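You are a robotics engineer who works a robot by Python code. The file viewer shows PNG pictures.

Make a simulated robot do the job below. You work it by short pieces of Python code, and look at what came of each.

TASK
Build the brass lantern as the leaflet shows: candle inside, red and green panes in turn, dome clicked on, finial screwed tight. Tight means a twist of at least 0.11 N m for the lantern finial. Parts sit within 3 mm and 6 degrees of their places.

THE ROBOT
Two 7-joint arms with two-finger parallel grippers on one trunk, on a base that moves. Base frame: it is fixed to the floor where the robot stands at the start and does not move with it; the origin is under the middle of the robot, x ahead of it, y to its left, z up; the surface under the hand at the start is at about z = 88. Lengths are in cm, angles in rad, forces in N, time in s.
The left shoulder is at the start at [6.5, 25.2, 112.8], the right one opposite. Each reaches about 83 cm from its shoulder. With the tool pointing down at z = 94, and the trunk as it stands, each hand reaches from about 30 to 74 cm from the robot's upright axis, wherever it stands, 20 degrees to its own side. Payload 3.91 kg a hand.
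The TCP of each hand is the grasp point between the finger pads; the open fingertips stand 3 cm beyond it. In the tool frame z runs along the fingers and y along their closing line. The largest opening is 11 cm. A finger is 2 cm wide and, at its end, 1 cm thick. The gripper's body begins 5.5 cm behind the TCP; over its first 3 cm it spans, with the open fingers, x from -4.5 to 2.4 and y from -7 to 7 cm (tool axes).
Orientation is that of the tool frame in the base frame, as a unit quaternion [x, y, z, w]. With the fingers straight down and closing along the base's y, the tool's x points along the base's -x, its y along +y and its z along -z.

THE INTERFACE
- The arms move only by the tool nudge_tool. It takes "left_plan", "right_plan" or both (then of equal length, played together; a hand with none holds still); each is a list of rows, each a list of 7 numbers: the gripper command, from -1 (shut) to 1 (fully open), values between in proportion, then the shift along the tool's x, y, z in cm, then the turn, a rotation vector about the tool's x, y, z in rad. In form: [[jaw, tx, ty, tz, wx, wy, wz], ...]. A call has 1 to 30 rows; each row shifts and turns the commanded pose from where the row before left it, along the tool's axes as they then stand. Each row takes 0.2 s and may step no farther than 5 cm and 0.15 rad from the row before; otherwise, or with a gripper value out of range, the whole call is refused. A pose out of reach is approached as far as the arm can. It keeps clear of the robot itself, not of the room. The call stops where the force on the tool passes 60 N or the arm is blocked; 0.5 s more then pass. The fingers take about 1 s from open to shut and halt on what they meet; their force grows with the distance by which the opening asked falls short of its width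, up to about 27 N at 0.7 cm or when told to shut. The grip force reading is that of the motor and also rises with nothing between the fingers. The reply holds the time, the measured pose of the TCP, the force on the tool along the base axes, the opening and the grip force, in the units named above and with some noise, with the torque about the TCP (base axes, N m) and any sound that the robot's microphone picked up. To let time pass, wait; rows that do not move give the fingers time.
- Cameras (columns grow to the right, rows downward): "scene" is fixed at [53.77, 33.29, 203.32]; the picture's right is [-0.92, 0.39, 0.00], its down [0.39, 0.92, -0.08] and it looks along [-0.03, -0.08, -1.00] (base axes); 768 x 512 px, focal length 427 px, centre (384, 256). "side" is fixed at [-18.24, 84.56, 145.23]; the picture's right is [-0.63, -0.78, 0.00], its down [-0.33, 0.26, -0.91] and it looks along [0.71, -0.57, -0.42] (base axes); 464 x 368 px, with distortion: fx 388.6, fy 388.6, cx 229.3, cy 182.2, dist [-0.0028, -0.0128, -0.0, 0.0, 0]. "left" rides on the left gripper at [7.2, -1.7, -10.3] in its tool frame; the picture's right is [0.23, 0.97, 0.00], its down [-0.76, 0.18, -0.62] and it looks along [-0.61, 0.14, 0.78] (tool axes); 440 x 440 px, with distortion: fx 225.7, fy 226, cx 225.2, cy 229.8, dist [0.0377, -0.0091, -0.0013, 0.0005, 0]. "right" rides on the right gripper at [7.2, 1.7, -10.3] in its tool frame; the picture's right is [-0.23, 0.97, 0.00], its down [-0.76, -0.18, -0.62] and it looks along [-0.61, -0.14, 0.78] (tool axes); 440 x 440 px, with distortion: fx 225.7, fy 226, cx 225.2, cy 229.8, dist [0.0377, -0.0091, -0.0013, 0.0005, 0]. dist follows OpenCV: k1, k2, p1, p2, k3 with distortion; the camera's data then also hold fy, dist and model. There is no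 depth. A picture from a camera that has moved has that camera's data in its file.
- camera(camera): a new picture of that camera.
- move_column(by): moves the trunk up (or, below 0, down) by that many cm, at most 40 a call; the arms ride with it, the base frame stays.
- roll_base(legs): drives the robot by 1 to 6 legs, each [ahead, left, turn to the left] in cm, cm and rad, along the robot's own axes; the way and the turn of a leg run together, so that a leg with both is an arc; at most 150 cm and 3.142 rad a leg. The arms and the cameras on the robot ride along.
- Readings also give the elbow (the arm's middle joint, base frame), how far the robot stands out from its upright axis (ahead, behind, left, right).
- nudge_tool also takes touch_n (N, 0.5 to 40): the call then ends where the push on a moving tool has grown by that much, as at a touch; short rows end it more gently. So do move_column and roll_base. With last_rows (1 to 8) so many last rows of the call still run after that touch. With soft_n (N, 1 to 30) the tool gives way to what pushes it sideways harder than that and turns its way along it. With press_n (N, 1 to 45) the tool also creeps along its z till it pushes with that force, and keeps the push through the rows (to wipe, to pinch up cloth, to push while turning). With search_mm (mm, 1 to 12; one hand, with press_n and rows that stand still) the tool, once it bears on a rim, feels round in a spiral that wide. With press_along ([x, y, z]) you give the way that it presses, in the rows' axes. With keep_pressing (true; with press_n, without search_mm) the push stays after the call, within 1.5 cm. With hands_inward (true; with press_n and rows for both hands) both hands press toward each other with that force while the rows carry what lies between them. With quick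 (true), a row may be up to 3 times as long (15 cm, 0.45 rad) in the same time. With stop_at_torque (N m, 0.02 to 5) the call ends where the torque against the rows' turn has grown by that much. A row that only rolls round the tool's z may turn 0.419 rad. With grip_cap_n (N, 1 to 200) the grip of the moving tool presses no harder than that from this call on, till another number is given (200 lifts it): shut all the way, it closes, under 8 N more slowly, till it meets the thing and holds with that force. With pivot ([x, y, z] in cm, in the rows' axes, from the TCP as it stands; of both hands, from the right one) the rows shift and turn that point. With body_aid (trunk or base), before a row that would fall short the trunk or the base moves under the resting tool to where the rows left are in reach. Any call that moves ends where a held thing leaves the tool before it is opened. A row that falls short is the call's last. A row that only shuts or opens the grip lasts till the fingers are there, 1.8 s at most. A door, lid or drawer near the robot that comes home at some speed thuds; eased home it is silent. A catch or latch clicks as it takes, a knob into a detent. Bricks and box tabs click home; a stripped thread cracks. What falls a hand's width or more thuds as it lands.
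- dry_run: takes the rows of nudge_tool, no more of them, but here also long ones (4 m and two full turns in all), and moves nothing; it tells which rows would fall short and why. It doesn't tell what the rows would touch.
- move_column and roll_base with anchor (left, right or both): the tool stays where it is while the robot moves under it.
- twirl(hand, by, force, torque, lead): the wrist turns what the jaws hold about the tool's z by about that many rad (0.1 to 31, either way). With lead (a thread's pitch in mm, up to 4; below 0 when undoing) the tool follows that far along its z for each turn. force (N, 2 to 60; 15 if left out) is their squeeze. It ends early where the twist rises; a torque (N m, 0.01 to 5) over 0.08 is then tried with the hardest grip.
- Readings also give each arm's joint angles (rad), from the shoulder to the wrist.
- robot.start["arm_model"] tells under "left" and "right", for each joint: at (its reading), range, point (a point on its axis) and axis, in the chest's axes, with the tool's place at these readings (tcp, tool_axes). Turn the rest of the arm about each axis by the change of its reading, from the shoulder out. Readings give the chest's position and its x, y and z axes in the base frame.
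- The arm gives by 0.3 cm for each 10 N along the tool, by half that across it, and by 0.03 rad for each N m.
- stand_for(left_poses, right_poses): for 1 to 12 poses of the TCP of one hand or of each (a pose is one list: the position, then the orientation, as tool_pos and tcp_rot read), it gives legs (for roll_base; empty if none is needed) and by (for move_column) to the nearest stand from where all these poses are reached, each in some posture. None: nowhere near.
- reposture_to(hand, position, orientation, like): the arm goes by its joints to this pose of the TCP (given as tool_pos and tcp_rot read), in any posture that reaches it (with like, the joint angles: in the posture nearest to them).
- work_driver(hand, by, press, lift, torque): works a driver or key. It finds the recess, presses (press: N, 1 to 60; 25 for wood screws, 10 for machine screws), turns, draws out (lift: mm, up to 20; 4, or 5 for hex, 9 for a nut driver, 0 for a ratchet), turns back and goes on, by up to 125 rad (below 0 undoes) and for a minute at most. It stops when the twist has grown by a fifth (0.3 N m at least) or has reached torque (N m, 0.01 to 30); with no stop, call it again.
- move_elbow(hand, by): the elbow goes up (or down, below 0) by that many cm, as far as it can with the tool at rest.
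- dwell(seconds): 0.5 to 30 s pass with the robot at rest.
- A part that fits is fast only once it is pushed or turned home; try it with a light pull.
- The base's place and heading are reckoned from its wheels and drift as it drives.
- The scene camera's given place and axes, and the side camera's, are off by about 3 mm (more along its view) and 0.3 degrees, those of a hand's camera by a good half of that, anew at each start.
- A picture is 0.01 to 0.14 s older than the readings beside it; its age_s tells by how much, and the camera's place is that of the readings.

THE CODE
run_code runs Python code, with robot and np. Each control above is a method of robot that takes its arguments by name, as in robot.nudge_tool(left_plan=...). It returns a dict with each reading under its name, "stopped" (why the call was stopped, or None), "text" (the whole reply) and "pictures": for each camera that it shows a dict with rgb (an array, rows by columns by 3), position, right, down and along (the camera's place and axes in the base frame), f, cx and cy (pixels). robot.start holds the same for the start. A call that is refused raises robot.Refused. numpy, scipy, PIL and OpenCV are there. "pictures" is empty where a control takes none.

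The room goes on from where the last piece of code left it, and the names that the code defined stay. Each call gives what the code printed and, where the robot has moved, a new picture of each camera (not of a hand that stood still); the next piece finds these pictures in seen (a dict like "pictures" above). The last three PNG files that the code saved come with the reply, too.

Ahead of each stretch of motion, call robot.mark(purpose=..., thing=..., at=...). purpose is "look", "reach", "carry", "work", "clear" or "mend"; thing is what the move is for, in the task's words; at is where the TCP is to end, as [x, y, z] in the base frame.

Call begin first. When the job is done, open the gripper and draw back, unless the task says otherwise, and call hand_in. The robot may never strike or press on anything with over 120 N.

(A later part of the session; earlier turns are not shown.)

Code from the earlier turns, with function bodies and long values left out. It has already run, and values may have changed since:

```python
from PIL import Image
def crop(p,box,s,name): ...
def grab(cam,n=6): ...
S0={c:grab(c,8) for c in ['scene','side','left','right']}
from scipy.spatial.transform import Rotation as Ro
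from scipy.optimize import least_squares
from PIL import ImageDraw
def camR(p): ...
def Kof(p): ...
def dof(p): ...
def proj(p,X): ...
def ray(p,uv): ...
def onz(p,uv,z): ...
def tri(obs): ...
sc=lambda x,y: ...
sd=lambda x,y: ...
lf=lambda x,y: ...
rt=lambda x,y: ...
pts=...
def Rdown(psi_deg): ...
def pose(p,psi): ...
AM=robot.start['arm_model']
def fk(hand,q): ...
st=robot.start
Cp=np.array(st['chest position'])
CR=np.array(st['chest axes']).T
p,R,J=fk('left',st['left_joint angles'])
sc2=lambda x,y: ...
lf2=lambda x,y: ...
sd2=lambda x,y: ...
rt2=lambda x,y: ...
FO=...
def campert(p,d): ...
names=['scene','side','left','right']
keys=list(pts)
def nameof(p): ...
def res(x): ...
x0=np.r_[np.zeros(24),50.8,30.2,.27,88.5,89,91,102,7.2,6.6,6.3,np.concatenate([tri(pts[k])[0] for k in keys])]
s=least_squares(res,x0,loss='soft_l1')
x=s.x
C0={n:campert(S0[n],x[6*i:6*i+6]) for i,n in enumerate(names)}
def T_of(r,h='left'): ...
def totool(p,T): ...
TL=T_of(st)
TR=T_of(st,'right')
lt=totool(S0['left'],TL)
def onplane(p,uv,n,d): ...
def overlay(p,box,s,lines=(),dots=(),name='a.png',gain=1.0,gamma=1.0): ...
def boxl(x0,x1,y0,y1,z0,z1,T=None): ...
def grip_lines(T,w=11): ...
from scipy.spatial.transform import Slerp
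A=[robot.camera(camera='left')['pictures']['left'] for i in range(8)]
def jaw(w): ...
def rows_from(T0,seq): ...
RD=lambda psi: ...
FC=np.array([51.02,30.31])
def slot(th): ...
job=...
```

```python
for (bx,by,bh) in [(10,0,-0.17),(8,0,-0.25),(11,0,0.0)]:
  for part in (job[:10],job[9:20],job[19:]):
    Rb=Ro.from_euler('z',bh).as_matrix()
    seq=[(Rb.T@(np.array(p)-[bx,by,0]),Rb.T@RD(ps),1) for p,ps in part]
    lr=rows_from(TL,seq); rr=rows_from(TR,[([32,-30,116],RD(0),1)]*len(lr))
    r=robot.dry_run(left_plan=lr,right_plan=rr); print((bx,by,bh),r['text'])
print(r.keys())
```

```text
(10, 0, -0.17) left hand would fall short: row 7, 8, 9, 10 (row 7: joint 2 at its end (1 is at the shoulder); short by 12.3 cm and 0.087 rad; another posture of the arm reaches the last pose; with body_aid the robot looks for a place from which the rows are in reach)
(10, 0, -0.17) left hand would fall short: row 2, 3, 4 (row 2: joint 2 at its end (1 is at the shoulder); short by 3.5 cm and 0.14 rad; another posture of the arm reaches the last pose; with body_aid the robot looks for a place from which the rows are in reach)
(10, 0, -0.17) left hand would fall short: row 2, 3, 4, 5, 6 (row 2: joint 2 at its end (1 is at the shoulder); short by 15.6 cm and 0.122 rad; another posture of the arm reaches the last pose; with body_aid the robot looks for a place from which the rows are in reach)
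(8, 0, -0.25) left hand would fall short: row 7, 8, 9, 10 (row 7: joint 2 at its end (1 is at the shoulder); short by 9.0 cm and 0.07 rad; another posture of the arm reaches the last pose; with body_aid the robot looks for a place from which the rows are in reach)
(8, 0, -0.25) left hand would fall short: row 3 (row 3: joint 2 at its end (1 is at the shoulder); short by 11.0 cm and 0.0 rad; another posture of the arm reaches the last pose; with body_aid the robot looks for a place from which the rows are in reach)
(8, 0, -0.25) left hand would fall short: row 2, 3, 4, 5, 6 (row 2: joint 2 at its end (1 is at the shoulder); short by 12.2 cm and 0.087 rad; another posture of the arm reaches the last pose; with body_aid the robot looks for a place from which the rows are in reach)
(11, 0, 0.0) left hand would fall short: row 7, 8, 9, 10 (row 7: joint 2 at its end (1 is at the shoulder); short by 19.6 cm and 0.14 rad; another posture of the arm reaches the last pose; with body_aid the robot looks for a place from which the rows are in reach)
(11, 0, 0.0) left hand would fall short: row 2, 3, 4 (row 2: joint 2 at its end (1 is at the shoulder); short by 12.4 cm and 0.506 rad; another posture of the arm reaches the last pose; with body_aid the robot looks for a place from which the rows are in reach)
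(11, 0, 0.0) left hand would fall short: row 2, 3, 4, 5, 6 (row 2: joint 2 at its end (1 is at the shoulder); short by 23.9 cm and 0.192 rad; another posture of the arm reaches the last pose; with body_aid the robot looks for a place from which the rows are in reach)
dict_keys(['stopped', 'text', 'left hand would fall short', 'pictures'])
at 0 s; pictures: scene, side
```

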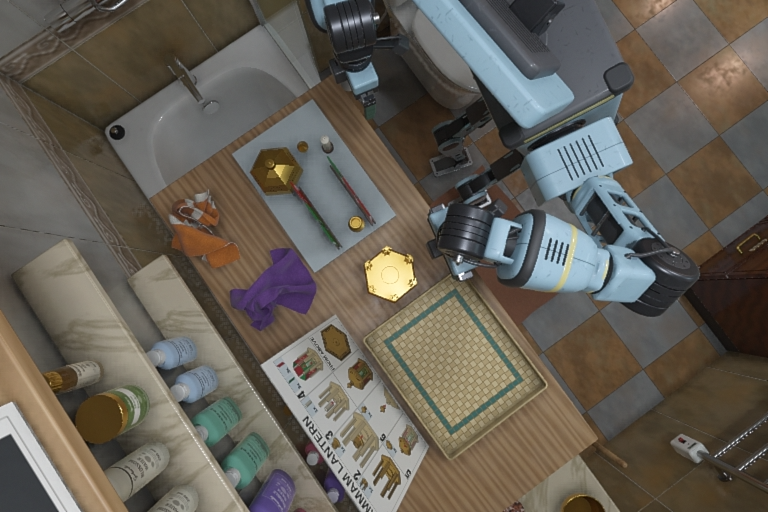

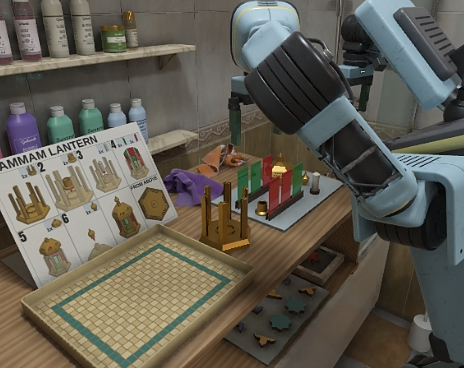

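```python
lim=np.array(AM['left']['range'])
def ik(p,R,q0,Cp,CR,hand='left',wm=0.02,w0=0.02):
    def f(q):
        pp,RR,_=fk(hand,q); m=(q-lim.mean(1))/(lim[:,1]-lim[:,0])*2
        return np.r_[(Cp+CR@pp-p),30*Ro.from_matrix(R.T@CR@RR).as_rotvec(),wm*5*m**5,w0*(q-q0)]
    s=least_squares(f,np.clip(q0,lim[:,0]+1e-3,lim[:,1]-1e-3),bounds=(lim[:,0],lim[:,1])); return s.x,np.linalg.norm(s.fun[:6])
bx,by,bh=10,0,-0.2
Rb=Ro.from_euler('z',bh).as_matrix(); Cp2=Rb@Cp+[bx,by,0]; CR2=Rb@CR
for q in (np.array([2.2,.8,-1.2,1.6,2.0,-1.7,0.7]),np.array([2.2,.8,-1.2,1.6,-1.1,1.7,-2.])):
  for p,ps in job:
    q,e=ik(np.array(p),RD(ps),q,Cp2,CR2); print(np.round(p,1),ps,q,round(e,2),(Cp2+CR2@fk('left',q)[2][3]).round(0))
  print()
M=np.diag([1,-1,1])
for part in (job[:10],job[9:20],job[19:]):
    seq=[(M@Rb.T@(np.array(p)-[bx,by,0]),M@Rb.T@RD(ps)@M,1) for p,ps in part]
    rr=rows_from(TR,seq); lr=rows_from(TL,[([32,30,116],RD(0),1)]*len(rr))
    r=robot.dry_run(left_plan=lr,right_plan=rr); print((bx,by,bh),r['text'])
```

```text
[ 54.4  13.8 106. ] 12 [ 2.454  0.92  -1.648  2.126  1.906 -1.65   1.62 ] 0.0 [ 47.  43. 122.]
[54.4 13.8 94. ] 12 [ 2.198  0.942 -1.74   2.203  1.611 -1.48   1.661] 0.0 [ 48.  44. 116.]
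[ 54.4  13.8 109. ] 12 [ 2.517  0.904 -1.633  2.084  1.972 -1.693  1.605] 0.0 [ 46.  43. 123.]
[ 51.   30.3 109. ] 16 [ 2.494  1.422 -1.512  2.221  1.94  -1.919  1.345] 0.0 [ 35.  54. 116.]
[51.  30.3 96. ] 16 [ 2.084  1.521 -1.53   2.345  1.624 -1.623  1.305] 0.0 [ 33.  55. 113.]
[ 51.   30.3 107. ] 16 [ 2.416  1.446 -1.491  2.252  1.895 -1.88   1.338] 0.0 [ 34.  54. 116.]
[ 53.   -8.3 107. ] 0 [ 2.431  0.248 -1.622  1.706  1.942 -1.566  1.647] 0.0 [ 53.  23. 125.]
[53.  -8.3 96. ] 0 [ 2.244  0.25  -1.725  1.786  1.733 -1.43   1.709] 0.0 [ 54.  22. 119.]
[ 53.   -8.3 112. ] 0 [ 2.515  0.235 -1.587  1.63   2.027 -1.635  1.605] 0.0 [ 51.  22. 128.]
[ 51.   30.3 112. ] 0 [ 2.58   1.383 -1.517  2.168  2.    -1.977  1.077] 0.0 [ 35.  53. 118.]
[ 64.2   2.7 101. ] -78 [ 2.316  0.524 -1.728  1.64   1.798 -1.534 -0.068] 0.0 [ 53.  31. 120.]
[ 64.2   2.7 116. ] -78 [ 2.592  0.445 -1.719  1.423  2.04  -1.732 -0.182] 0.0 [ 50.  30. 129.]
[ 54.5  33.9 116. ] -44 [ 2.967  1.329 -1.904  1.943  1.99  -2.007  0.104] 0.05 [ 35.  53. 121.]
[ 54.5  33.9 102. ] -44 [ 2.303  1.506 -1.564  2.157  1.729 -1.776  0.099] 0.0 [ 33.  55. 114.]
[ 55.9  29.1 116. ] -104 [ 2.699  1.22  -1.637  1.935  1.996 -1.988 -0.816] 0.0 [ 39.  51. 121.]
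[ 46.2  31.5 116. ] -104 [ 2.967  1.414 -1.755  2.23   2.163 -2.007 -0.67 ] 1.62 [ 33.  54. 119.]
[ 46.2  31.5 102. ] -104 [ 1.957  1.635 -1.149  2.457  1.832 -1.771 -0.766] 0.0 [ 29.  56. 114.]
[ 47.5  26.7 116. ] -44 [ 2.673  1.28  -1.457  2.204  2.178 -2.007  0.506] 0.0 [ 37.  52. 120.]
[ 47.5  26.7 102. ] -44 [ 2.319  1.445 -1.525  2.447  1.834 -1.742  0.458] 0.0 [ 35.  54. 115.]
[ 52.4  25.5 116. ] 16 [ 2.687  1.189 -1.573  2.063  2.084 -1.96   1.456] 0.0 [ 39.  50. 122.]
[ 67.8  -7.2 110. ] 0 [ 2.448  0.144 -1.75   1.088  1.972 -1.651  1.125] 0.0 [ 52.  19. 125.]
[67.8 -7.2 98. ] 0 [ 2.239  0.195 -1.754  1.23   1.793 -1.496  1.209] 0.0 [ 54.  20. 119.]
[ 67.8  -7.2 114. ] 0 [ 2.514  0.108 -1.76   0.995  2.03  -1.711  1.076] 0.0 [ 51.  18. 127.]
[ 59.  -10.4  93. ] 0 [ 2.168  0.178 -1.752  1.517  1.696 -1.417  1.519] 0.0 [ 54.  20. 116.]
[ 51.   30.3 120. ] 0 [ 2.967  1.255 -1.785  2.007  2.135 -2.007  1.056] 1.54 [ 36.  52. 123.]
[ 51.   30.3 116. ] -120 [ 2.866  1.322 -1.731  2.084  2.083 -2.007 -1.033] 0.0 [ 35.  53. 121.]
[ 51.   30.3 116. ] 30 [ 2.865  1.322 -1.731  2.084  2.083 -2.007  1.585] 0.0 [ 35.  53. 121.]

[ 54.4  13.8 106. ] 12 [ 2.458  0.92  -1.652  2.127 -1.234  1.648 -1.522] 0.0 [ 47.  44. 122.]
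[54.4 13.8 94. ] 12 [ 2.202  0.942 -1.744  2.203 -1.529  1.477 -1.481] 0.0 [ 48.  44. 116.]
[ 54.4  13.8 109. ] 12 [ 2.523  0.904 -1.64   2.085 -1.168  1.69  -1.538] 0.0 [ 46.  43. 123.]
[ 51.   30.3 109. ] 16 [ 2.496  1.423 -1.512  2.221 -1.201  1.919 -1.796] 0.0 [ 35.  54. 117.]
[51.  30.3 96. ] 16 [ 2.086  1.521 -1.53   2.346 -1.517  1.623 -1.836] 0.0 [ 33.  55. 113.]
[ 51.   30.3 107. ] 16 [ 2.418  1.446 -1.492  2.252 -1.245  1.881 -1.803] 0.0 [ 34.  54. 116.]
[ 53.   -8.3 107. ] 0 [ 2.446  0.248 -1.638  1.706 -1.188  1.552 -1.5  ] 0.0 [ 52.  23. 125.]
[53.  -8.3 96. ] 0 [ 2.255  0.249 -1.736  1.786 -1.4    1.419 -1.434] 0.0 [ 54.  22. 119.]
[ 53.   -8.3 112. ] 0 [ 2.532  0.235 -1.608  1.63  -1.099  1.619 -1.544] 0.0 [ 51.  22. 128.]
[ 51.   30.3 112. ] 0 [ 2.58   1.383 -1.517  2.168 -1.141  1.977 -2.065] 0.0 [ 35.  53. 118.]
[ 64.2   2.7 101. ] -78 [ 2.048  0.524 -1.358  1.747 -1.571  1.782 -3.002] 3.61 [ 54.  31. 113.]
[ 64.2   2.7 116. ] -78 [ 2.25   0.445 -1.192  1.578 -1.39   2.007 -3.002] 4.37 [ 54.  29. 120.]
[ 54.5  33.9 116. ] -44 [ 2.938  1.33  -1.868  1.96  -1.148  2.007 -3.002] 0.7 [ 35.  53. 121.]
[ 54.5  33.9 102. ] -44 [ 1.1    1.34  -0.233  2.162 -1.507  2.007 -3.002] 0.26 [ 35.  54. 108.]
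[ 55.9  29.1 116. ] -104 [ 2.232  1.035 -0.981  2.326 -1.001  2.007 -3.002] 17.12 [ 45.  47. 118.]
[ 46.2  31.5 116. ] -104 [ 2.241  1.142 -0.805  2.485 -0.74   2.007 -3.002] 13.09 [ 42.  49. 118.]
[ 46.2  31.5 102. ] -104 [ 1.909  1.095 -0.927  2.513 -1.104  2.007 -3.002] 14.09 [ 44.  48. 112.]
[ 47.5  26.7 116. ] -44 [ 2.675  1.28  -1.459  2.204 -0.962  2.007 -2.636] 0.0 [ 37.  52. 120.]
[ 47.5  26.7 102. ] -44 [ 2.292  1.445 -1.496  2.447 -1.308  1.746 -2.683] 0.0 [ 35.  54. 115.]
[ 52.4  25.5 116. ] 16 [ 2.689  1.189 -1.575  2.063 -1.057  1.96  -1.686] 0.0 [ 39.  50. 122.]
[ 67.8  -7.2 110. ] 0 [ 2.463  0.141 -1.779  1.089 -1.143  1.636 -2.024] 0.0 [ 52.  19. 126.]
[67.8 -7.2 98. ] 0 [ 2.252  0.193 -1.777  1.23  -1.329  1.483 -1.936] 0.0 [ 54.  20. 119.]
[ 67.8  -7.2 114. ] 0 [ 2.532  0.104 -1.796  0.996 -1.079  1.694 -2.074] 0.0 [ 51.  18. 128.]
[ 59.  -10.4  93. ] 0 [ 2.182  0.175 -1.77   1.518 -1.431  1.403 -1.624] 0.0 [ 54.  20. 117.]
[ 51.   30.3 120. ] 0 [ 2.967  1.255 -1.785  2.007 -1.006  2.007 -2.085] 1.56 [ 36.  52. 123.]
[ 51.   30.3 116. ] -120 [ 2.167  0.957 -0.725  2.511 -0.748  2.007 -3.002] 18.87 [ 47.  45. 118.]
[ 51.   30.3 116. ] 30 [ 2.868  1.322 -1.733  2.085 -1.058  2.007 -1.556] 0.0 [ 35.  53. 121.]

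(10, 0, -0.2) every row is in reach
(10, 0, -0.2) right hand would fall short: row 2, 3, 4, 6, 7, 8, 9 (row 2: joint 7 at its end (1 is at the shoulder); short by 3.4 cm and 0.14 rad; another posture of the arm reaches the last pose; with body_aid the robot looks for a place from which the rows are in reach)
(10, 0, -0.2) right hand would fall short: row 6, 7, 8 (row 6: joint 1, 6 at its end (1 is at the shoulder); short by 1.9 cm and 0.0 rad; another posture of the arm reaches the last pose; with body_aid the robot looks for a place from which the rows are in reach)
at 0 s; pictures: scene, side
```

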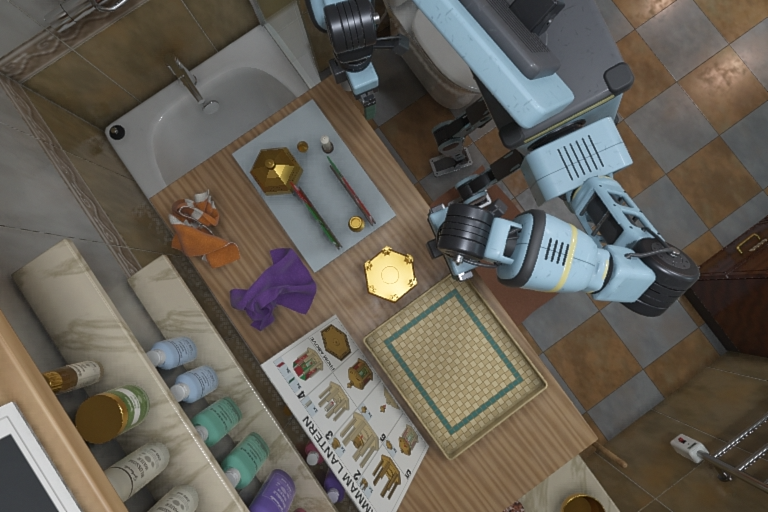

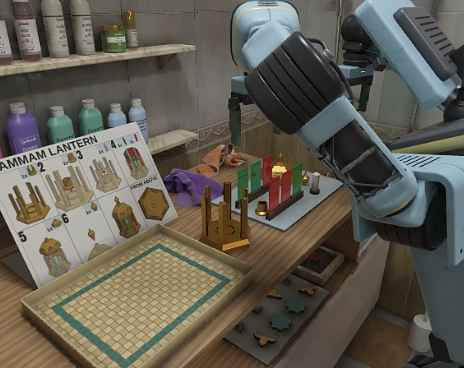

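```python
robot.mark(purpose="reach",thing="candle cup",at=[54.4,13.8,106])
r=robot.move_column(by=9); print(r['text']); last=r
```

```text
t: 1.7
left_tool_pos: [39.8, 30.26, 130.74]
left_tcp_rot: [0.0, 1.0, 0.001, -0.003]
left_contact_force: [-0.1, 0.3, 0.6]
left_wrist_torque: [0.01, 0.02, 0.0]
left_opening: 11.02
left_grip_force: 0.1
left_joint angles: [-0.044, 2.435, 0.634, 1.738, 2.402, -1.581, 0.585]
left_elbow: [13.15, 45.65, 147.39]
right_tool_pos: [42.87, -6.76, 129.16]
right_tcp_rot: [0.001, 1.0, 0.0, -0.002]
right_contact_force: [-0.2, 1.5, 0.3]
right_wrist_torque: [0.03, 0.05, 0.0]
right_opening: 11.0
right_grip_force: 0.1
right_joint angles: [2.162, 0.312, -1.243, 1.511, -1.243, 2.004, -1.813]
right_elbow: [33.25, -32.76, 134.44]
trunk travel left (down, up): [-48.2, 3.2]
robot x, y, heading: [0.05, 0.03, -0.003]
stands out: [47.5, 28.0, 53.6, 40.1]
chest position: [1.15, -0.1, 123.39]
chest axes: [[0.9668, 0.0, -0.2556], [0.0, 1.0, 0.0], [0.2556, 0.0, 0.9668]]
at 2 s; pictures: scene, right, left, side
```

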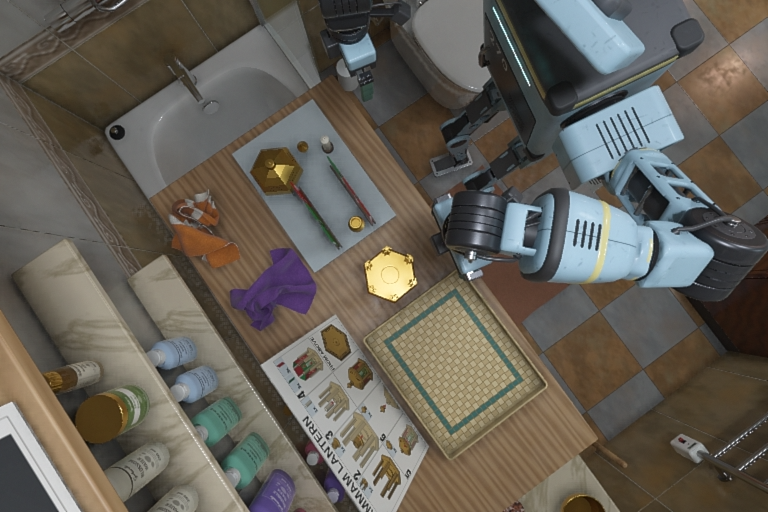

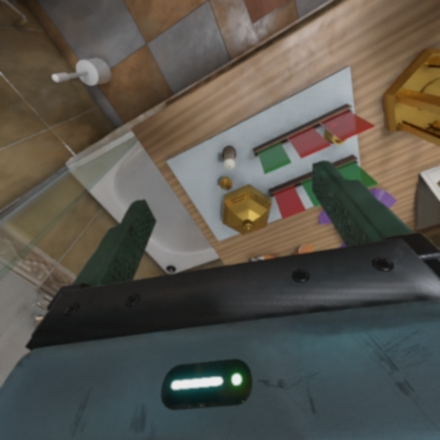

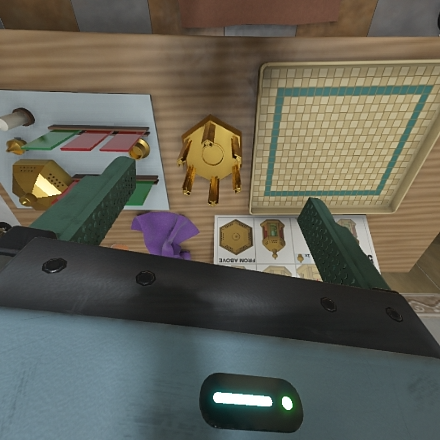

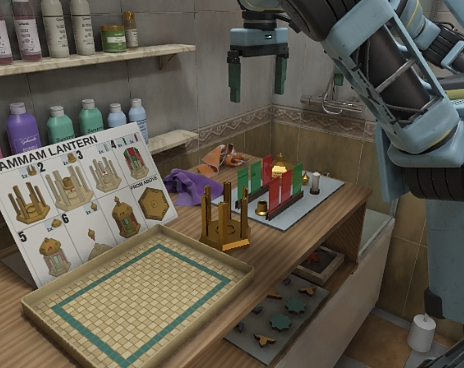

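```python
S1={c:grab(c,4) for c in ['scene','side','left','right']}; R1=last
Cp=np.array(last['chest position']); CR=np.array(last['chest axes']).T
bx,by,bh=13.5,-1.3,-0.2
Rb=Ro.from_euler('z',bh).as_matrix(); Cp2=Rb@Cp+[bx,by,0]; CR2=Rb@CR
q=np.array([2.2,.8,-1.2,1.6,2.0,-1.7,0.7])
for p,ps in job:
    q,e=ik(np.array(p),RD(ps),q,Cp2,CR2); print(np.round(p,1),ps,q,round(e,2),(Cp2+CR2@fk('left',q)[2][3]).round(0))
TR=T_of(last,'right')
print(robot.dry_run(right_plan=rows_from(TR,[([28,-27,118],RD(0),1)]))['text'])
print(robot.dry_run(right_plan=rows_from(TR,[([26,-30,116],RD(0),1)]))['text'])
crop(S1['left'],(205,205,385,285),8,'a.png')
```

```text
[ 54.4  13.8 106. ] 12 [ 2.05   0.966 -1.755  2.212  1.67  -1.495  1.639] 0.0 [ 47.  44. 127.]
[54.4 13.8 94. ] 12 [ 1.688  0.949 -1.737  2.162  1.342 -1.386  1.65 ] 0.0 [ 48.  43. 119.]
[ 54.4  13.8 109. ] 12 [ 2.142  0.961 -1.761  2.2    1.754 -1.522  1.626] 0.0 [ 47.  44. 129.]
[ 51.   30.3 109. ] 16 [ 2.019  1.534 -1.576  2.329  1.703 -1.699  1.283] 0.0 [ 32.  54. 124.]
[51.  30.3 96. ] 16 [ 1.544  1.517 -1.566  2.309  1.368 -1.375  1.291] 0.0 [ 33.  54. 122.]
[ 51.   30.3 107. ] 16 [ 1.786  1.542 -1.412  2.339  1.65  -1.654  1.279] 0.0 [ 32.  54. 123.]
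[ 53.   -8.3 107. ] 0 [ 2.046  0.274 -1.719  1.81   1.754 -1.438  1.708] 0.0 [ 54.  22. 130.]
[53.  -8.3 96. ] 0 [ 1.807  0.261 -1.782  1.785  1.502 -1.364  1.733] 0.0 [ 55.  22. 122.]
[ 53.   -8.3 112. ] 0 [ 2.171  0.272 -1.713  1.783  1.884 -1.459  1.67 ] 0.0 [ 53.  22. 133.]
[ 51.   30.3 112. ] 0 [ 2.143  1.515 -1.598  2.307  1.779 -1.77   1.012] 0.0 [ 33.  54. 124.]
[ 64.2   2.7 101. ] -78 [ 1.894  0.553 -1.745  1.68   1.611 -1.426 -0.042] 0.0 [ 54.  31. 124.]
[ 64.2   2.7 116. ] -78 [ 2.243  0.523 -1.789  1.612  1.926 -1.554 -0.115] 0.0 [ 52.  31. 134.]
[ 54.5  33.9 116. ] -44 [ 2.305  1.489 -1.669  2.108  1.803 -1.871  0.085] 0.0 [ 33.  54. 125.]
[ 54.5  33.9 102. ] -44 [ 1.785  1.553 -1.59   2.183  1.534 -1.52   0.063] 0.0 [ 32.  55. 123.]
[ 55.9  29.1 116. ] -104 [ 2.352  1.351 -1.756  2.104  1.837 -1.793 -0.843] 0.0 [ 37.  52. 127.]
[ 46.2  31.5 116. ] -104 [ 0.72   2.012 -0.194  2.401  2.057 -1.478 -0.954] 0.0 [ 24.  53. 136.]
[ 46.2  31.5 102. ] -104 [ 0.486  1.895 -0.469  2.49   1.588 -1.183 -0.811] 0.0 [ 28.  54. 133.]
[ 47.5  26.7 116. ] -44 [ 0.342  2.059  0.176  2.396  2.093 -1.387  0.231] 0.0 [ 29.  51. 139.]
[ 47.5  26.7 102. ] -44 [-0.076  1.929  0.114  2.485  1.596 -1.158  0.422] 0.0 [ 34.  52. 133.]
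[ 52.4  25.5 116. ] 16 [ 0.038  2.064  0.425  2.242  2.054 -1.404  1.27 ] 0.0 [ 33.  50. 139.]
[ 67.8  -7.2 110. ] 0 [-1.152  2.566  1.519  1.691  1.692 -1.424  1.314] 9.44 [ 53.  32. 127.]
[67.8 -7.2 98. ] 0 [-1.152  2.566  1.238  1.73   1.649 -1.135  1.325] 10.56 [ 53.  32. 127.]
[ 67.8  -7.2 114. ] 0 [-1.116  2.566  1.57   1.676  1.729 -1.487  1.308] 9.69 [ 53.  32. 129.]
[ 59.  -10.4  93. ] 0 [-1.152  2.566  1.147  1.948  1.551 -1.011  1.553] 12.71 [ 53.  32. 126.]
[ 51.   30.3 120. ] 0 [ 0.384  2.054  0.167  2.2    2.132 -1.517  0.824] 0.0 [ 28.  51. 139.]
[ 51.   30.3 116. ] -120 [ 0.357  2.006  0.1    2.261  2.034 -1.448 -1.233] 0.0 [ 29.  52. 137.]
[ 51.   30.3 116. ] 30 [ 0.368  2.069  0.055  2.261  2.065 -1.389  1.354] 0.0 [ 29.  51. 139.]
every row is in reach
every row is in reach
at 2 s; pictures: scene, side, a.png
```

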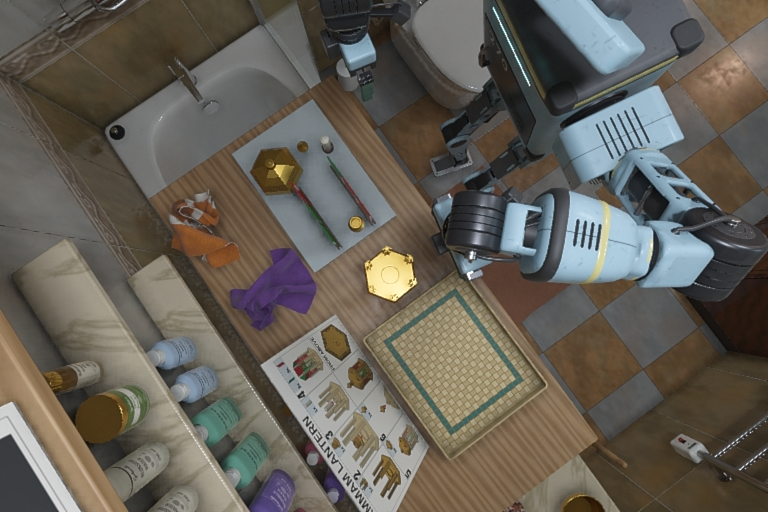

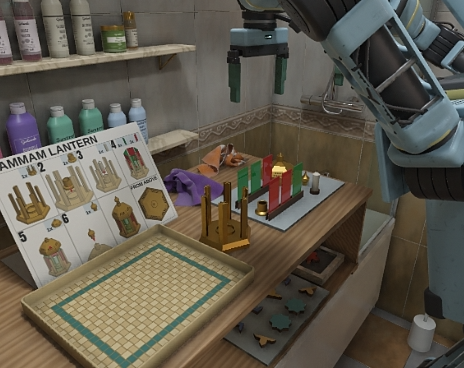

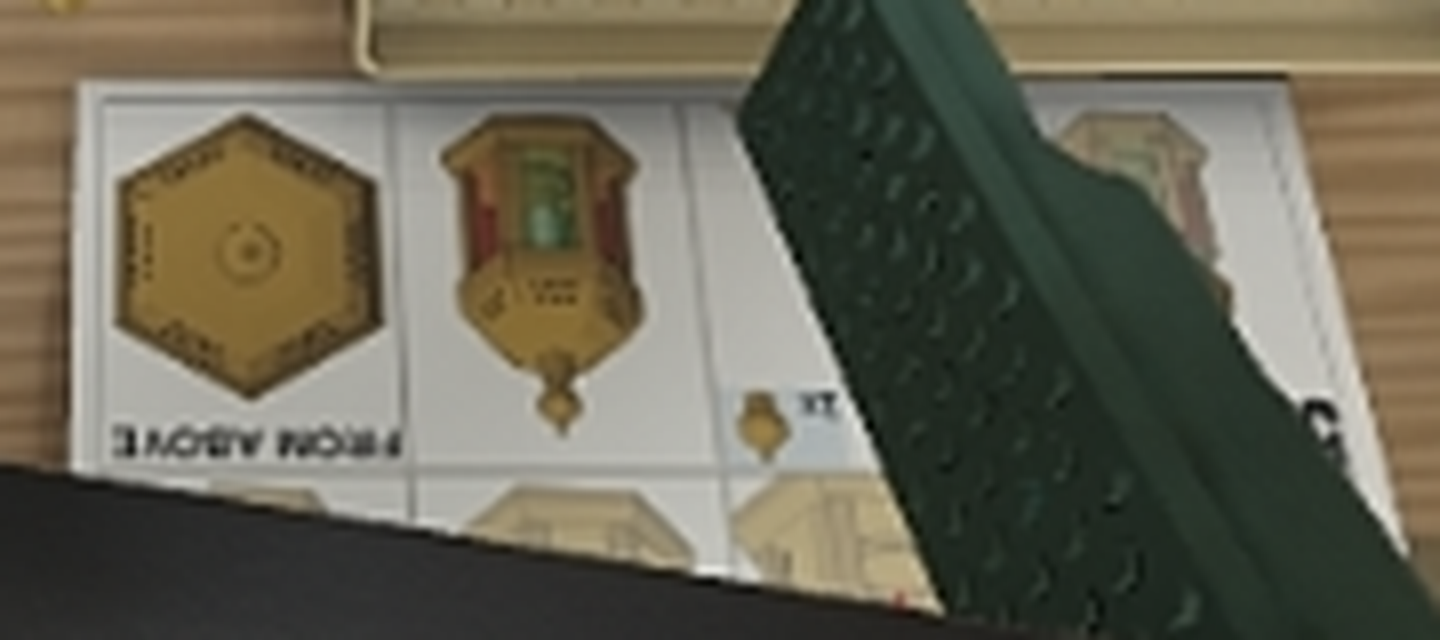

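```python
for uv in [(426,205),(426,250),(425,300),(428,318)]:
    print(uv,[onplane(C0['side'],uv,[0,1,0],y).round(0) for y in(15,0,-15)])
for uv,z in [((412,15),42),((430,55),42),((455,80),42),((480,92),42),((395,35),38),((445,105),30),((432,158),3),((465,147),3),((442,128),30),((514,122),100),((514,122),130),((521,168),85)]:
    print(uv,onz(C0['scene'],uv,z).round(0))
bx,by,bh=15,-3.5,0
Rb=Ro.from_euler('z',bh).as_matrix(); Cp2=Rb@Cp+[bx,by,0]; CR2=Rb@CR
q=np.array([2.2,.8,-1.2,1.6,2.0,-1.7,0.7])
for p,ps in job:
    q,e=ik(np.array(p),RD(ps),q,Cp2,CR2); print(np.round(p,1),ps,q,round(e,2),(Cp2+CR2@fk('left',q)[2][3]).round(0))
M=np.diag([1,-1,1]); TL=T_of(last)
for part in (job[:10],job[19:25]):
    seq=[(M@Rb.T@(np.array(p)-[bx,by,0]),M@Rb.T@RD(ps)@M,1) for p,ps in part]
    rr=rows_from(TR,seq); lr=rows_from(TL,[([27,29,118],RD(0),1)]*len(rr))
    r=robot.dry_run(left_plan=lr,right_plan=rr); print((bx,by,bh),r['text'])
crop(S1['scene'],(300,0,600,220),4,'a.png')
```

```text
(426, 205) [array([  9.,  15., 111.]), array([ 15.,   0., 103.]), array([ 21., -15.,  96.])]
(426, 250) [array([  7.,  15., 101.]), array([12., -0., 92.]), array([ 18., -15.,  82.])]
(425, 300) [array([ 5., 15., 90.]), array([10.,  0., 79.]), array([ 15., -15.,  67.])]
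(428, 318) [array([ 3., 15., 87.]), array([ 8.,  0., 74.]), array([ 13., -15.,  61.])]
(412, 15) [  1. -62.  42.]
(430, 55) [  1. -44.  42.]
(455, 80) [ -4. -31.  42.]
(480, 92) [-11. -23.  42.]
(395, 35) [ 10. -59.  38.]
(445, 105) [  0. -28.  30.]
(432, 158) [  8. -16.   3.]
(465, 147) [ -8. -14.   3.]
(442, 128) [  6. -19.  30.]
(514, 122) [  8.   8. 100.]
(514, 122) [ 21.  15. 130.]
(521, 168) [ 5. 17. 85.]
[ 54.4  13.8 106. ] 12 [ 2.046  0.767 -1.757  2.096  1.689 -1.463  1.518] 0.0 [ 44.  43. 128.]
[54.4 13.8 94. ] 12 [ 1.722  0.752 -1.759  2.049  1.377 -1.376  1.532] 0.0 [ 44.  42. 119.]
[ 54.4  13.8 109. ] 12 [ 2.129  0.763 -1.759  2.085  1.769 -1.485  1.503] 0.0 [ 43.  42. 130.]
[ 51.   30.3 109. ] 16 [ 2.158  1.285 -1.768  2.201  1.715 -1.613  1.189] 0.0 [ 30.  53. 126.]
[51.  30.3 96. ] 16 [ 1.693  1.276 -1.683  2.182  1.397 -1.396  1.202] 0.0 [ 30.  53. 121.]
[ 51.   30.3 107. ] 16 [ 2.057  1.292 -1.721  2.21   1.662 -1.589  1.193] 0.0 [ 30.  53. 125.]
[ 53.   -8.3 107. ] 0 [ 2.06   0.107 -1.718  1.732  1.78  -1.416  1.592] 0.0 [ 51.  22. 130.]
[53.  -8.3 96. ] 0 [ 1.802  0.096 -1.777  1.706  1.515 -1.367  1.619] 0.0 [ 51.  22. 121.]
[ 53.   -8.3 112. ] 0 [ 2.165  0.11  -1.684  1.705  1.893 -1.456  1.557] 0.0 [ 50.  22. 134.]
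[ 51.   30.3 112. ] 0 [ 2.256  1.27  -1.781  2.18   1.786 -1.662  0.906] 0.0 [ 30.  53. 128.]
[ 64.2   2.7 101. ] -78 [ 1.903  0.339 -1.759  1.551  1.645 -1.409 -0.162] 0.0 [ 50.  30. 125.]
[ 64.2   2.7 116. ] -78 [ 2.222  0.317 -1.766  1.482  1.948 -1.541 -0.239] 0.0 [ 48.  29. 135.]
[ 54.5  33.9 116. ] -44 [ 2.372  1.235 -1.834  1.975  1.831 -1.732 -0.03 ] 0.0 [ 30.  52. 129.]
[ 54.5  33.9 102. ] -44 [ 1.922  1.288 -1.738  2.047  1.558 -1.49  -0.011] 0.0 [ 30.  53. 124.]
[ 55.9  29.1 116. ] -104 [ 2.341  1.109 -1.818  1.972  1.86  -1.681 -0.964] 0.0 [ 34.  50. 131.]
[ 46.2  31.5 116. ] -104 [ 2.376  1.381 -1.723  2.284  1.905 -1.793 -0.883] 0.0 [ 26.  54. 127.]
[ 46.2  31.5 102. ] -104 [ 1.868  1.442 -1.682  2.366  1.522 -1.516 -0.89 ] 0.0 [ 25.  54. 123.]
[ 47.5  26.7 116. ] -44 [ 2.371  1.222 -1.742  2.28   1.931 -1.708  0.298] 0.0 [ 30.  52. 130.]
[ 47.5  26.7 102. ] -44 [ 1.923  1.269 -1.745  2.362  1.53  -1.491  0.324] 0.0 [ 31.  53. 124.]
[ 52.4  25.5 116. ] 16 [ 2.354  1.096 -1.79   2.12   1.902 -1.662  1.291] 0.0 [ 34.  50. 131.]
[ 67.8  -7.2 110. ] 0 [ 2.053 -0.006 -1.747  1.095  1.851 -1.519  1.074] 0.0 [ 51.  18. 130.]
[67.8 -7.2 98. ] 0 [ 1.8   -0.004 -1.724  1.097  1.615 -1.421  1.099] 0.0 [ 51.  19. 121.]
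[ 67.8  -7.2 114. ] 0 [ 2.124 -0.019 -1.74   1.054  1.912 -1.569  1.048] 0.0 [ 50.  18. 132.]
[ 59.  -10.4  93. ] 0 [ 1.703  0.004 -1.745  1.387  1.477 -1.377  1.403] 0.0 [ 51.  19. 118.]
[ 51.   30.3 120. ] 0 [ 2.469  1.207 -1.788  2.079  1.956 -1.794  0.891] 0.0 [ 30.  52. 131.]
[ 51.   30.3 116. ] -120 [ 2.376  1.242 -1.794  2.137  1.876 -1.727 -1.196] 0.0 [ 30.  52. 129.]
[ 51.   30.3 116. ] 30 [ 2.386  1.242 -1.806  2.137  1.878 -1.723  1.421] 0.0 [ 30.  52. 129.]
(15, -3.5, 0) every row is in reach
(15, -3.5, 0) every row is in reach
at 2 s; pictures: scene, side, a.png
```

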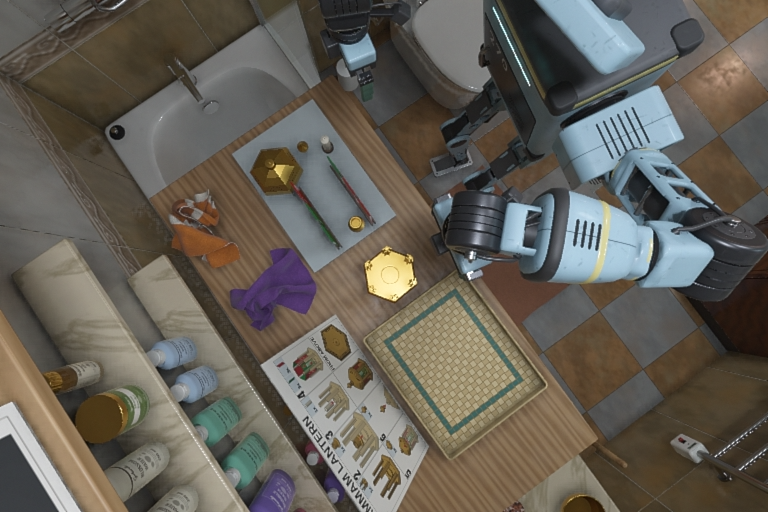

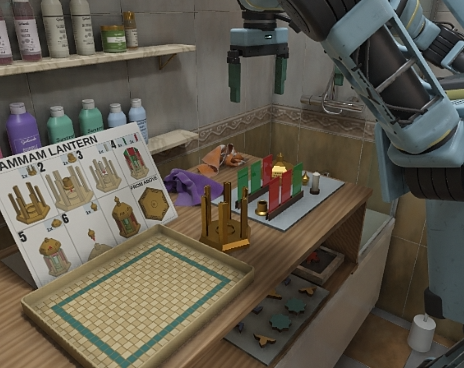

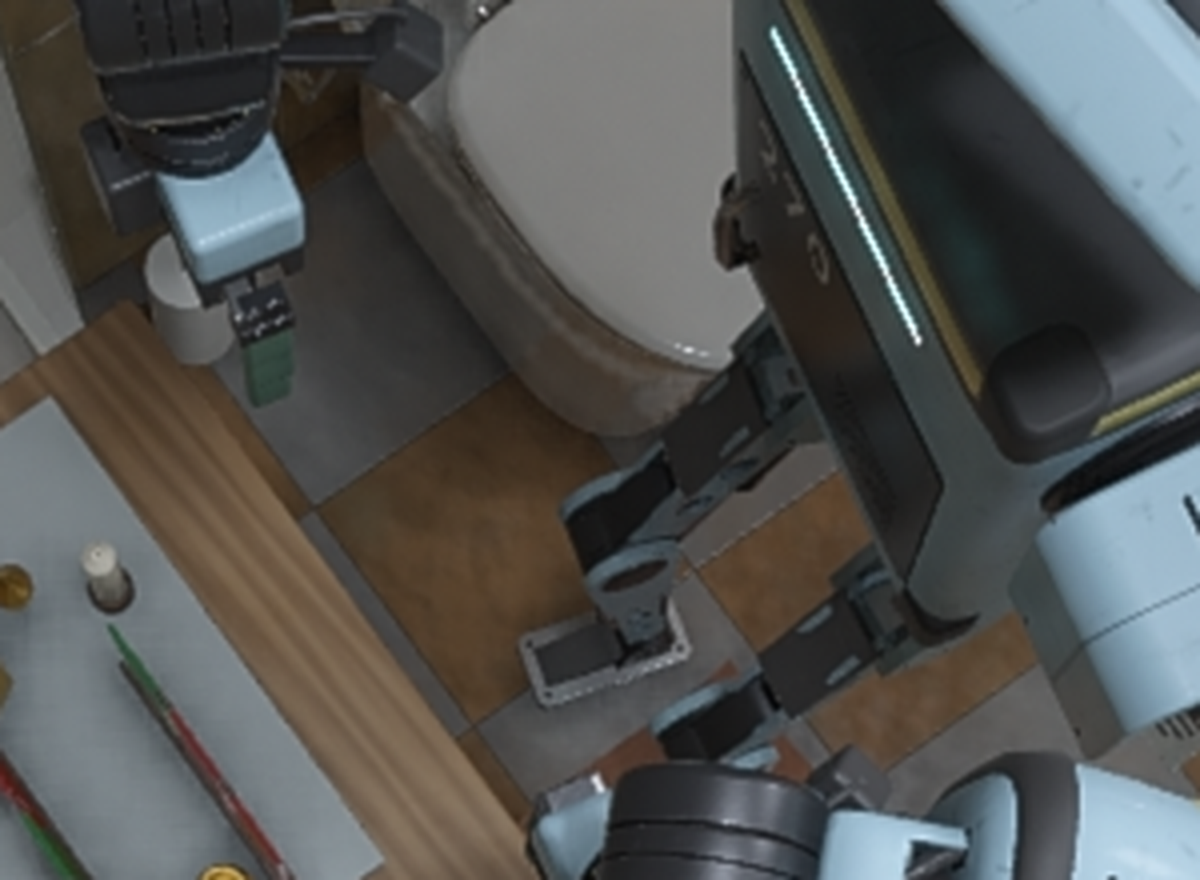

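```python
d1=ray(C0['side'],(377.4,115.7))[:2]; d2=ray(S0['right'],(372/3,465/3))[:2]
t=np.linalg.solve(np.c_[d1,-d2],S0['right']['position'][:2]-C0['side']['position'][:2]); print('glass edge',C0['side']['position'][:2]+d1*t[0])
for p in ([24,-38,118],[23,-40,120],[22,-42,120],[24,-34,122]):
    print(p,robot.dry_run(right_plan=rows_from(TR,[(p,RD(0),1)]))['text'])
    q,e=ik(np.array(p),RD(0),np.array(last['right_joint angles']),Cp,CR,'right'); print(q,e,Cp+CR@fk('right',q)[2][3])
```

```text
glass edge [ 48.036 -30.454]
[24, -38, 118] every row is in reach
[ 0.809  1.963 -0.151  2.422 -1.031  1.588 -2.425] 0.0006968836080636344 [ -0.831 -56.225 134.909]
[23, -40, 120] every row is in reach
[ 0.952  2.006 -0.249  2.377 -0.989  1.647 -2.518] 0.0004590580276705464 [ -3.23  -55.785 135.011]
[22, -42, 120] right hand would fall short: row 1 (row 1: joint 1, 6 at its end (1 is at the shoulder); short by 4.5 cm and 0.0 rad; another posture of the arm reaches the last pose; with body_aid the robot looks for a place from which the rows are in reach)
[ 1.097  2.029 -0.397  2.363 -1.008  1.68  -2.593] 0.000423512022717985 [ -5.24  -55.664 134.065]
[24, -34, 122] every row is in reach
[ 2.477  1.42  -1.501  2.395 -0.95   1.955 -2.037] 0.0007715861149099123 [  9.302 -57.751 127.844]
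at 2 s; pictures: scene, side
```

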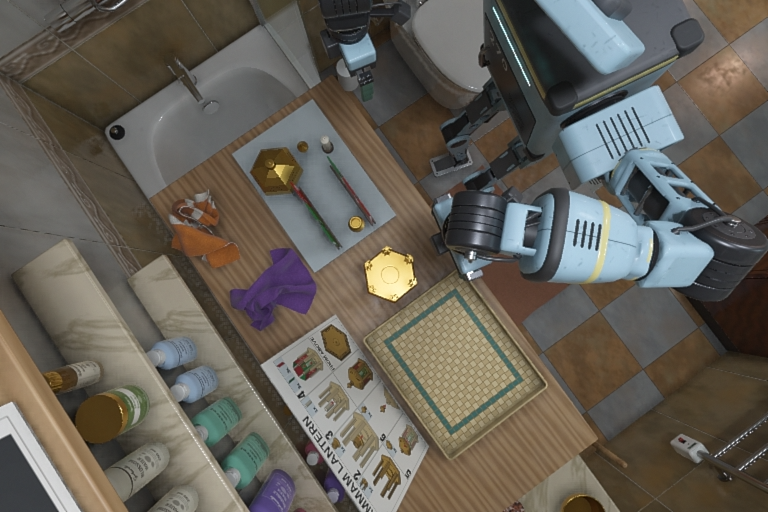

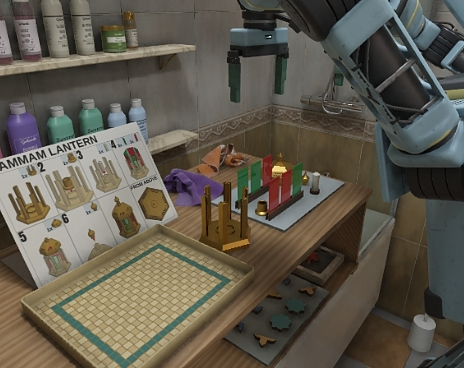

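```python
def make_path(T0,j0,wps,v=4.0,w=0.14,rad=3.0,acc=2.5):
    """wps: list of (pos,R,jaw[,corner radius]); returns list of (pos,R,jaw) per row, corners rounded, eased"""
    P=[np.array(T0[0],float)]+[np.array(a[0],float) for a in wps]
    Rs=Ro.from_matrix(np.array([T0[1]]+[a[1] for a in wps])); Js=[j0]+[a[2] for a in wps]; n=len(P)-1
    sl=Slerp(np.arange(n+1),Rs); P=np.array(P)
    Ls=np.maximum(np.linalg.norm(np.diff(P,axis=0),axis=1),1e-6)
    u=np.linspace(0,n,400*n+1); X=np.c_[[np.interp(u,np.arange(n+1),P[:,k]) for k in range(3)]].T
    for i in range(1,n):
        rr=wps[i-1][3] if len(wps[i-1])>3 else rad
        if rr<=0: continue
        a=min(rr/Ls[i-1],.5); b=min(rr/Ls[i],.5); m=(u>=i-a)&(u<=i+b); t=((u[m]-(i-a))/(a+b))[:,None]
        X[m]=(1-t)**2*(P[i]+a*(P[i-1]-P[i]))+2*t*(1-t)*P[i]+t**2*(P[i]+b*(P[i+1]-P[i]))
    RR=sl(u); dth=(RR[:-1].inv()*RR[1:]).magnitude()
    s=np.r_[0,np.cumsum(np.maximum(np.maximum(np.linalg.norm(np.diff(X,axis=0),axis=1)/v,dth/w),1e-9))]
    N=max(1,int(np.ceil(s[-1])))
    while True:
        k=np.arange(N); sp=np.minimum(1,np.minimum(k+1,N-k)/acc)
        if sp.sum()>=s[-1]: break
        N+=1
    uu=np.interp(np.cumsum(sp)/sp.sum()*s[-1],s,u); uu=np.clip(uu,0,n); uu[-1]=n
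    return [(np.array([np.interp(a,u,X[:,k]) for k in range(3)]),sl(a).as_matrix(),float(np.interp(a,np.arange(n+1),Js))) for a in uu]
def brief(r,h='left'):
    t,R=T_of(r,h); e=Ro.from_matrix(R@RD(0).T).as_euler('zyx',degrees=True)
    print('t',r['t'],'pos',t,'yaw,tilt',e,'F',r[h+'_contact_force'],'M',r[h+'_wrist_torque'],'open',r[h+'_opening'],'gf',r[h+'_grip_force'],'stopped',r['stopped'])
    ex=[l for l in r['text'].split('\n') if not l.startswith(('t:','left_t','left_c','left_w','left_o','left_g','left_e','right_','trunk','robot x','stands','chest'))]
    print('   ',' | '.join(ex))
TR=T_of(last,'right')
seq=make_path(TR,1,[([32,-18,112],RD(0),1,10),([27,-26,84],RD(0),1,10),([16,-32,66],RD(0),1)],v=4.6)
rows=rows_from(TR,seq); d=robot.dry_run(right_plan=rows)['text']; print(len(rows),d)
if 'every row' in d:
    robot.mark(purpose="clear",thing="right hand out of the way of the lantern parts",at=[16,-32,66])
    last=robot.nudge_tool(right_plan=rows); print(last['text'])
```

```text
18 every row is in reach
t: 5.4
left_tool_pos: [39.79, 30.46, 130.87]
left_tcp_rot: [-0.001, 1.0, 0.001, -0.001]
left_contact_force: [-0.2, -0.9, -0.1]
left_wrist_torque: [-0.01, 0.02, -0.02]
left_opening: 11.02
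left_grip_force: 0.0
left_joint angles: [-0.042, 2.433, 0.632, 1.742, 2.4, -1.578, 0.586]
left_elbow: [12.96, 45.68, 147.87]
right_tool_pos: [28.63, -23.46, 87.43]
right_tcp_rot: [-0.008, 1.0, 0.002, 0.001]
right_contact_force: [0.0, -0.8, -0.4]
right_wrist_torque: [0.0, 0.03, 0.02]
right_opening: 11.0
right_grip_force: 0.0
right_joint angles: [1.436, 1.04, -1.777, 2.349, -2.107, 1.335, -1.761]
right_elbow: [20.52, -52.25, 115.12]
right joints allow a turn about the tool's z of: [5.236, -1.396]
the right upper arm leant on something, up to 64 N
trunk travel left (down, up): [-48.2, 3.2]
robot x, y, heading: [-0.04, 0.06, 0.006]
stands out: [44.9, 28.0, 53.7, 59.1]
chest position: [1.09, 0.08, 123.37]
chest axes: [[0.9671, 0.0014, -0.2543], [-0.0016, 1.0, -0.0005], [0.2543, 0.0009, 0.9671]]
hardest press of base, trunk or arm so far: 63 N
stops so far: 1
stopped in row 13 (right hand): the arm was blocked (upper arm on something outside); the commanded pose is now the measured one
at 5 s; hardest press of base, trunk or arm so far: 63 N; pictures: scene, right, side
```

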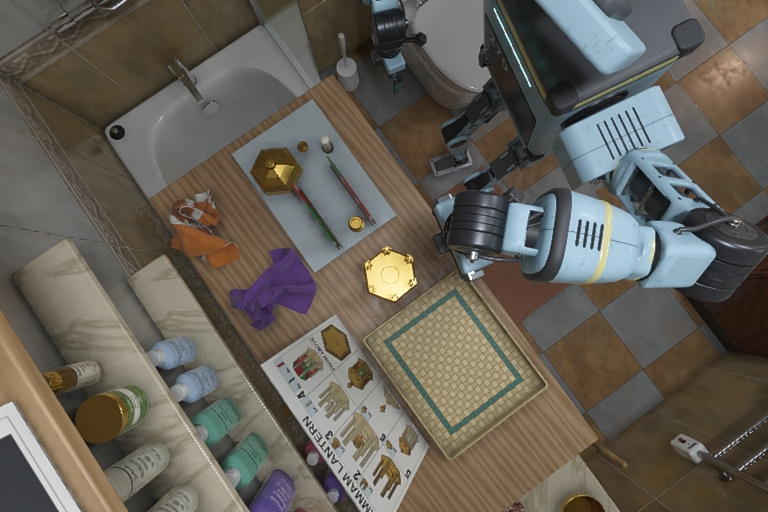

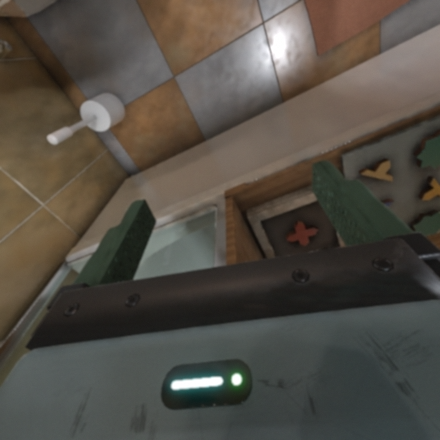

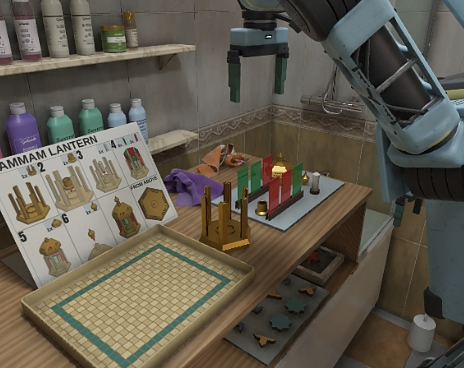

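```python
S2={c:grab(c,4) for c in ['scene','side','right']}
for uv in [(128,177),(80,115),(30,48),(440,22)]: print(uv,onz(S2['right'],uv,0).round(0))
print(tri([(S2['right'],(53,138)),(S1['right'],(57,75)),(C0['scene'],(341,36))]))
print(tri([(S2['right'],(65,260)),(S1['right'],(66,165)),(S0['right'],(52,172))]))
def both(ps,s,name,gamma=.7):
    ims=[Image.fromarray(((p['rgb']/255.)**gamma*255).astype(np.uint8)) for p in ps]
    W=sum(i.width for i in ims); im=Image.new('RGB',(W,max(i.height for i in ims))); x=0
    for i in ims: im.paste(i,(x,0)); x+=i.width
    im.resize((int(im.width*s),int(im.height*s)),Image.BICUBIC).save(name)
both([S1['right'],S2['right']],2,'a.png')
overlay(S2['scene'],(240,0,500,130),6,name='b.png',gamma=.6)
for nm,p in [('S0',S0['right']),('S1',S1['right']),('S2',S2['right']),('side',S2['side']),('scene',S2['scene']),('left',S1['left'])]: print(nm,proj(p,[20,-60,110]))
```

```text
(128, 177) [ 58. -75.   0.]
(80, 115) [ 30. -81.   0.]
(30, 48) [  9. -85.   0.]
(440, 22) [31. 46. -0.]
(array([ 29.75 , -66.576,  39.321]), array([ 0.155, -0.206, -0.666,  1.16 ,  1.058,  0.319]))
(array([ 55.324, -72.189,  55.249]), array([ 0.534, -0.191,  0.012, -0.968, -0.728,  1.156]))
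S0 [[918.454 404.995]]
S1 [[-212.725   70.707]]
S2 [[-33796.078  12217.609]]
side [[506.626 125.454]]
scene [[ 362.194 -126.734]]
left [[9501891.445 5076348.53 ]]
at 5 s; hardest press of base, trunk or arm so far: 63 N; pictures: a.png, b.png
```

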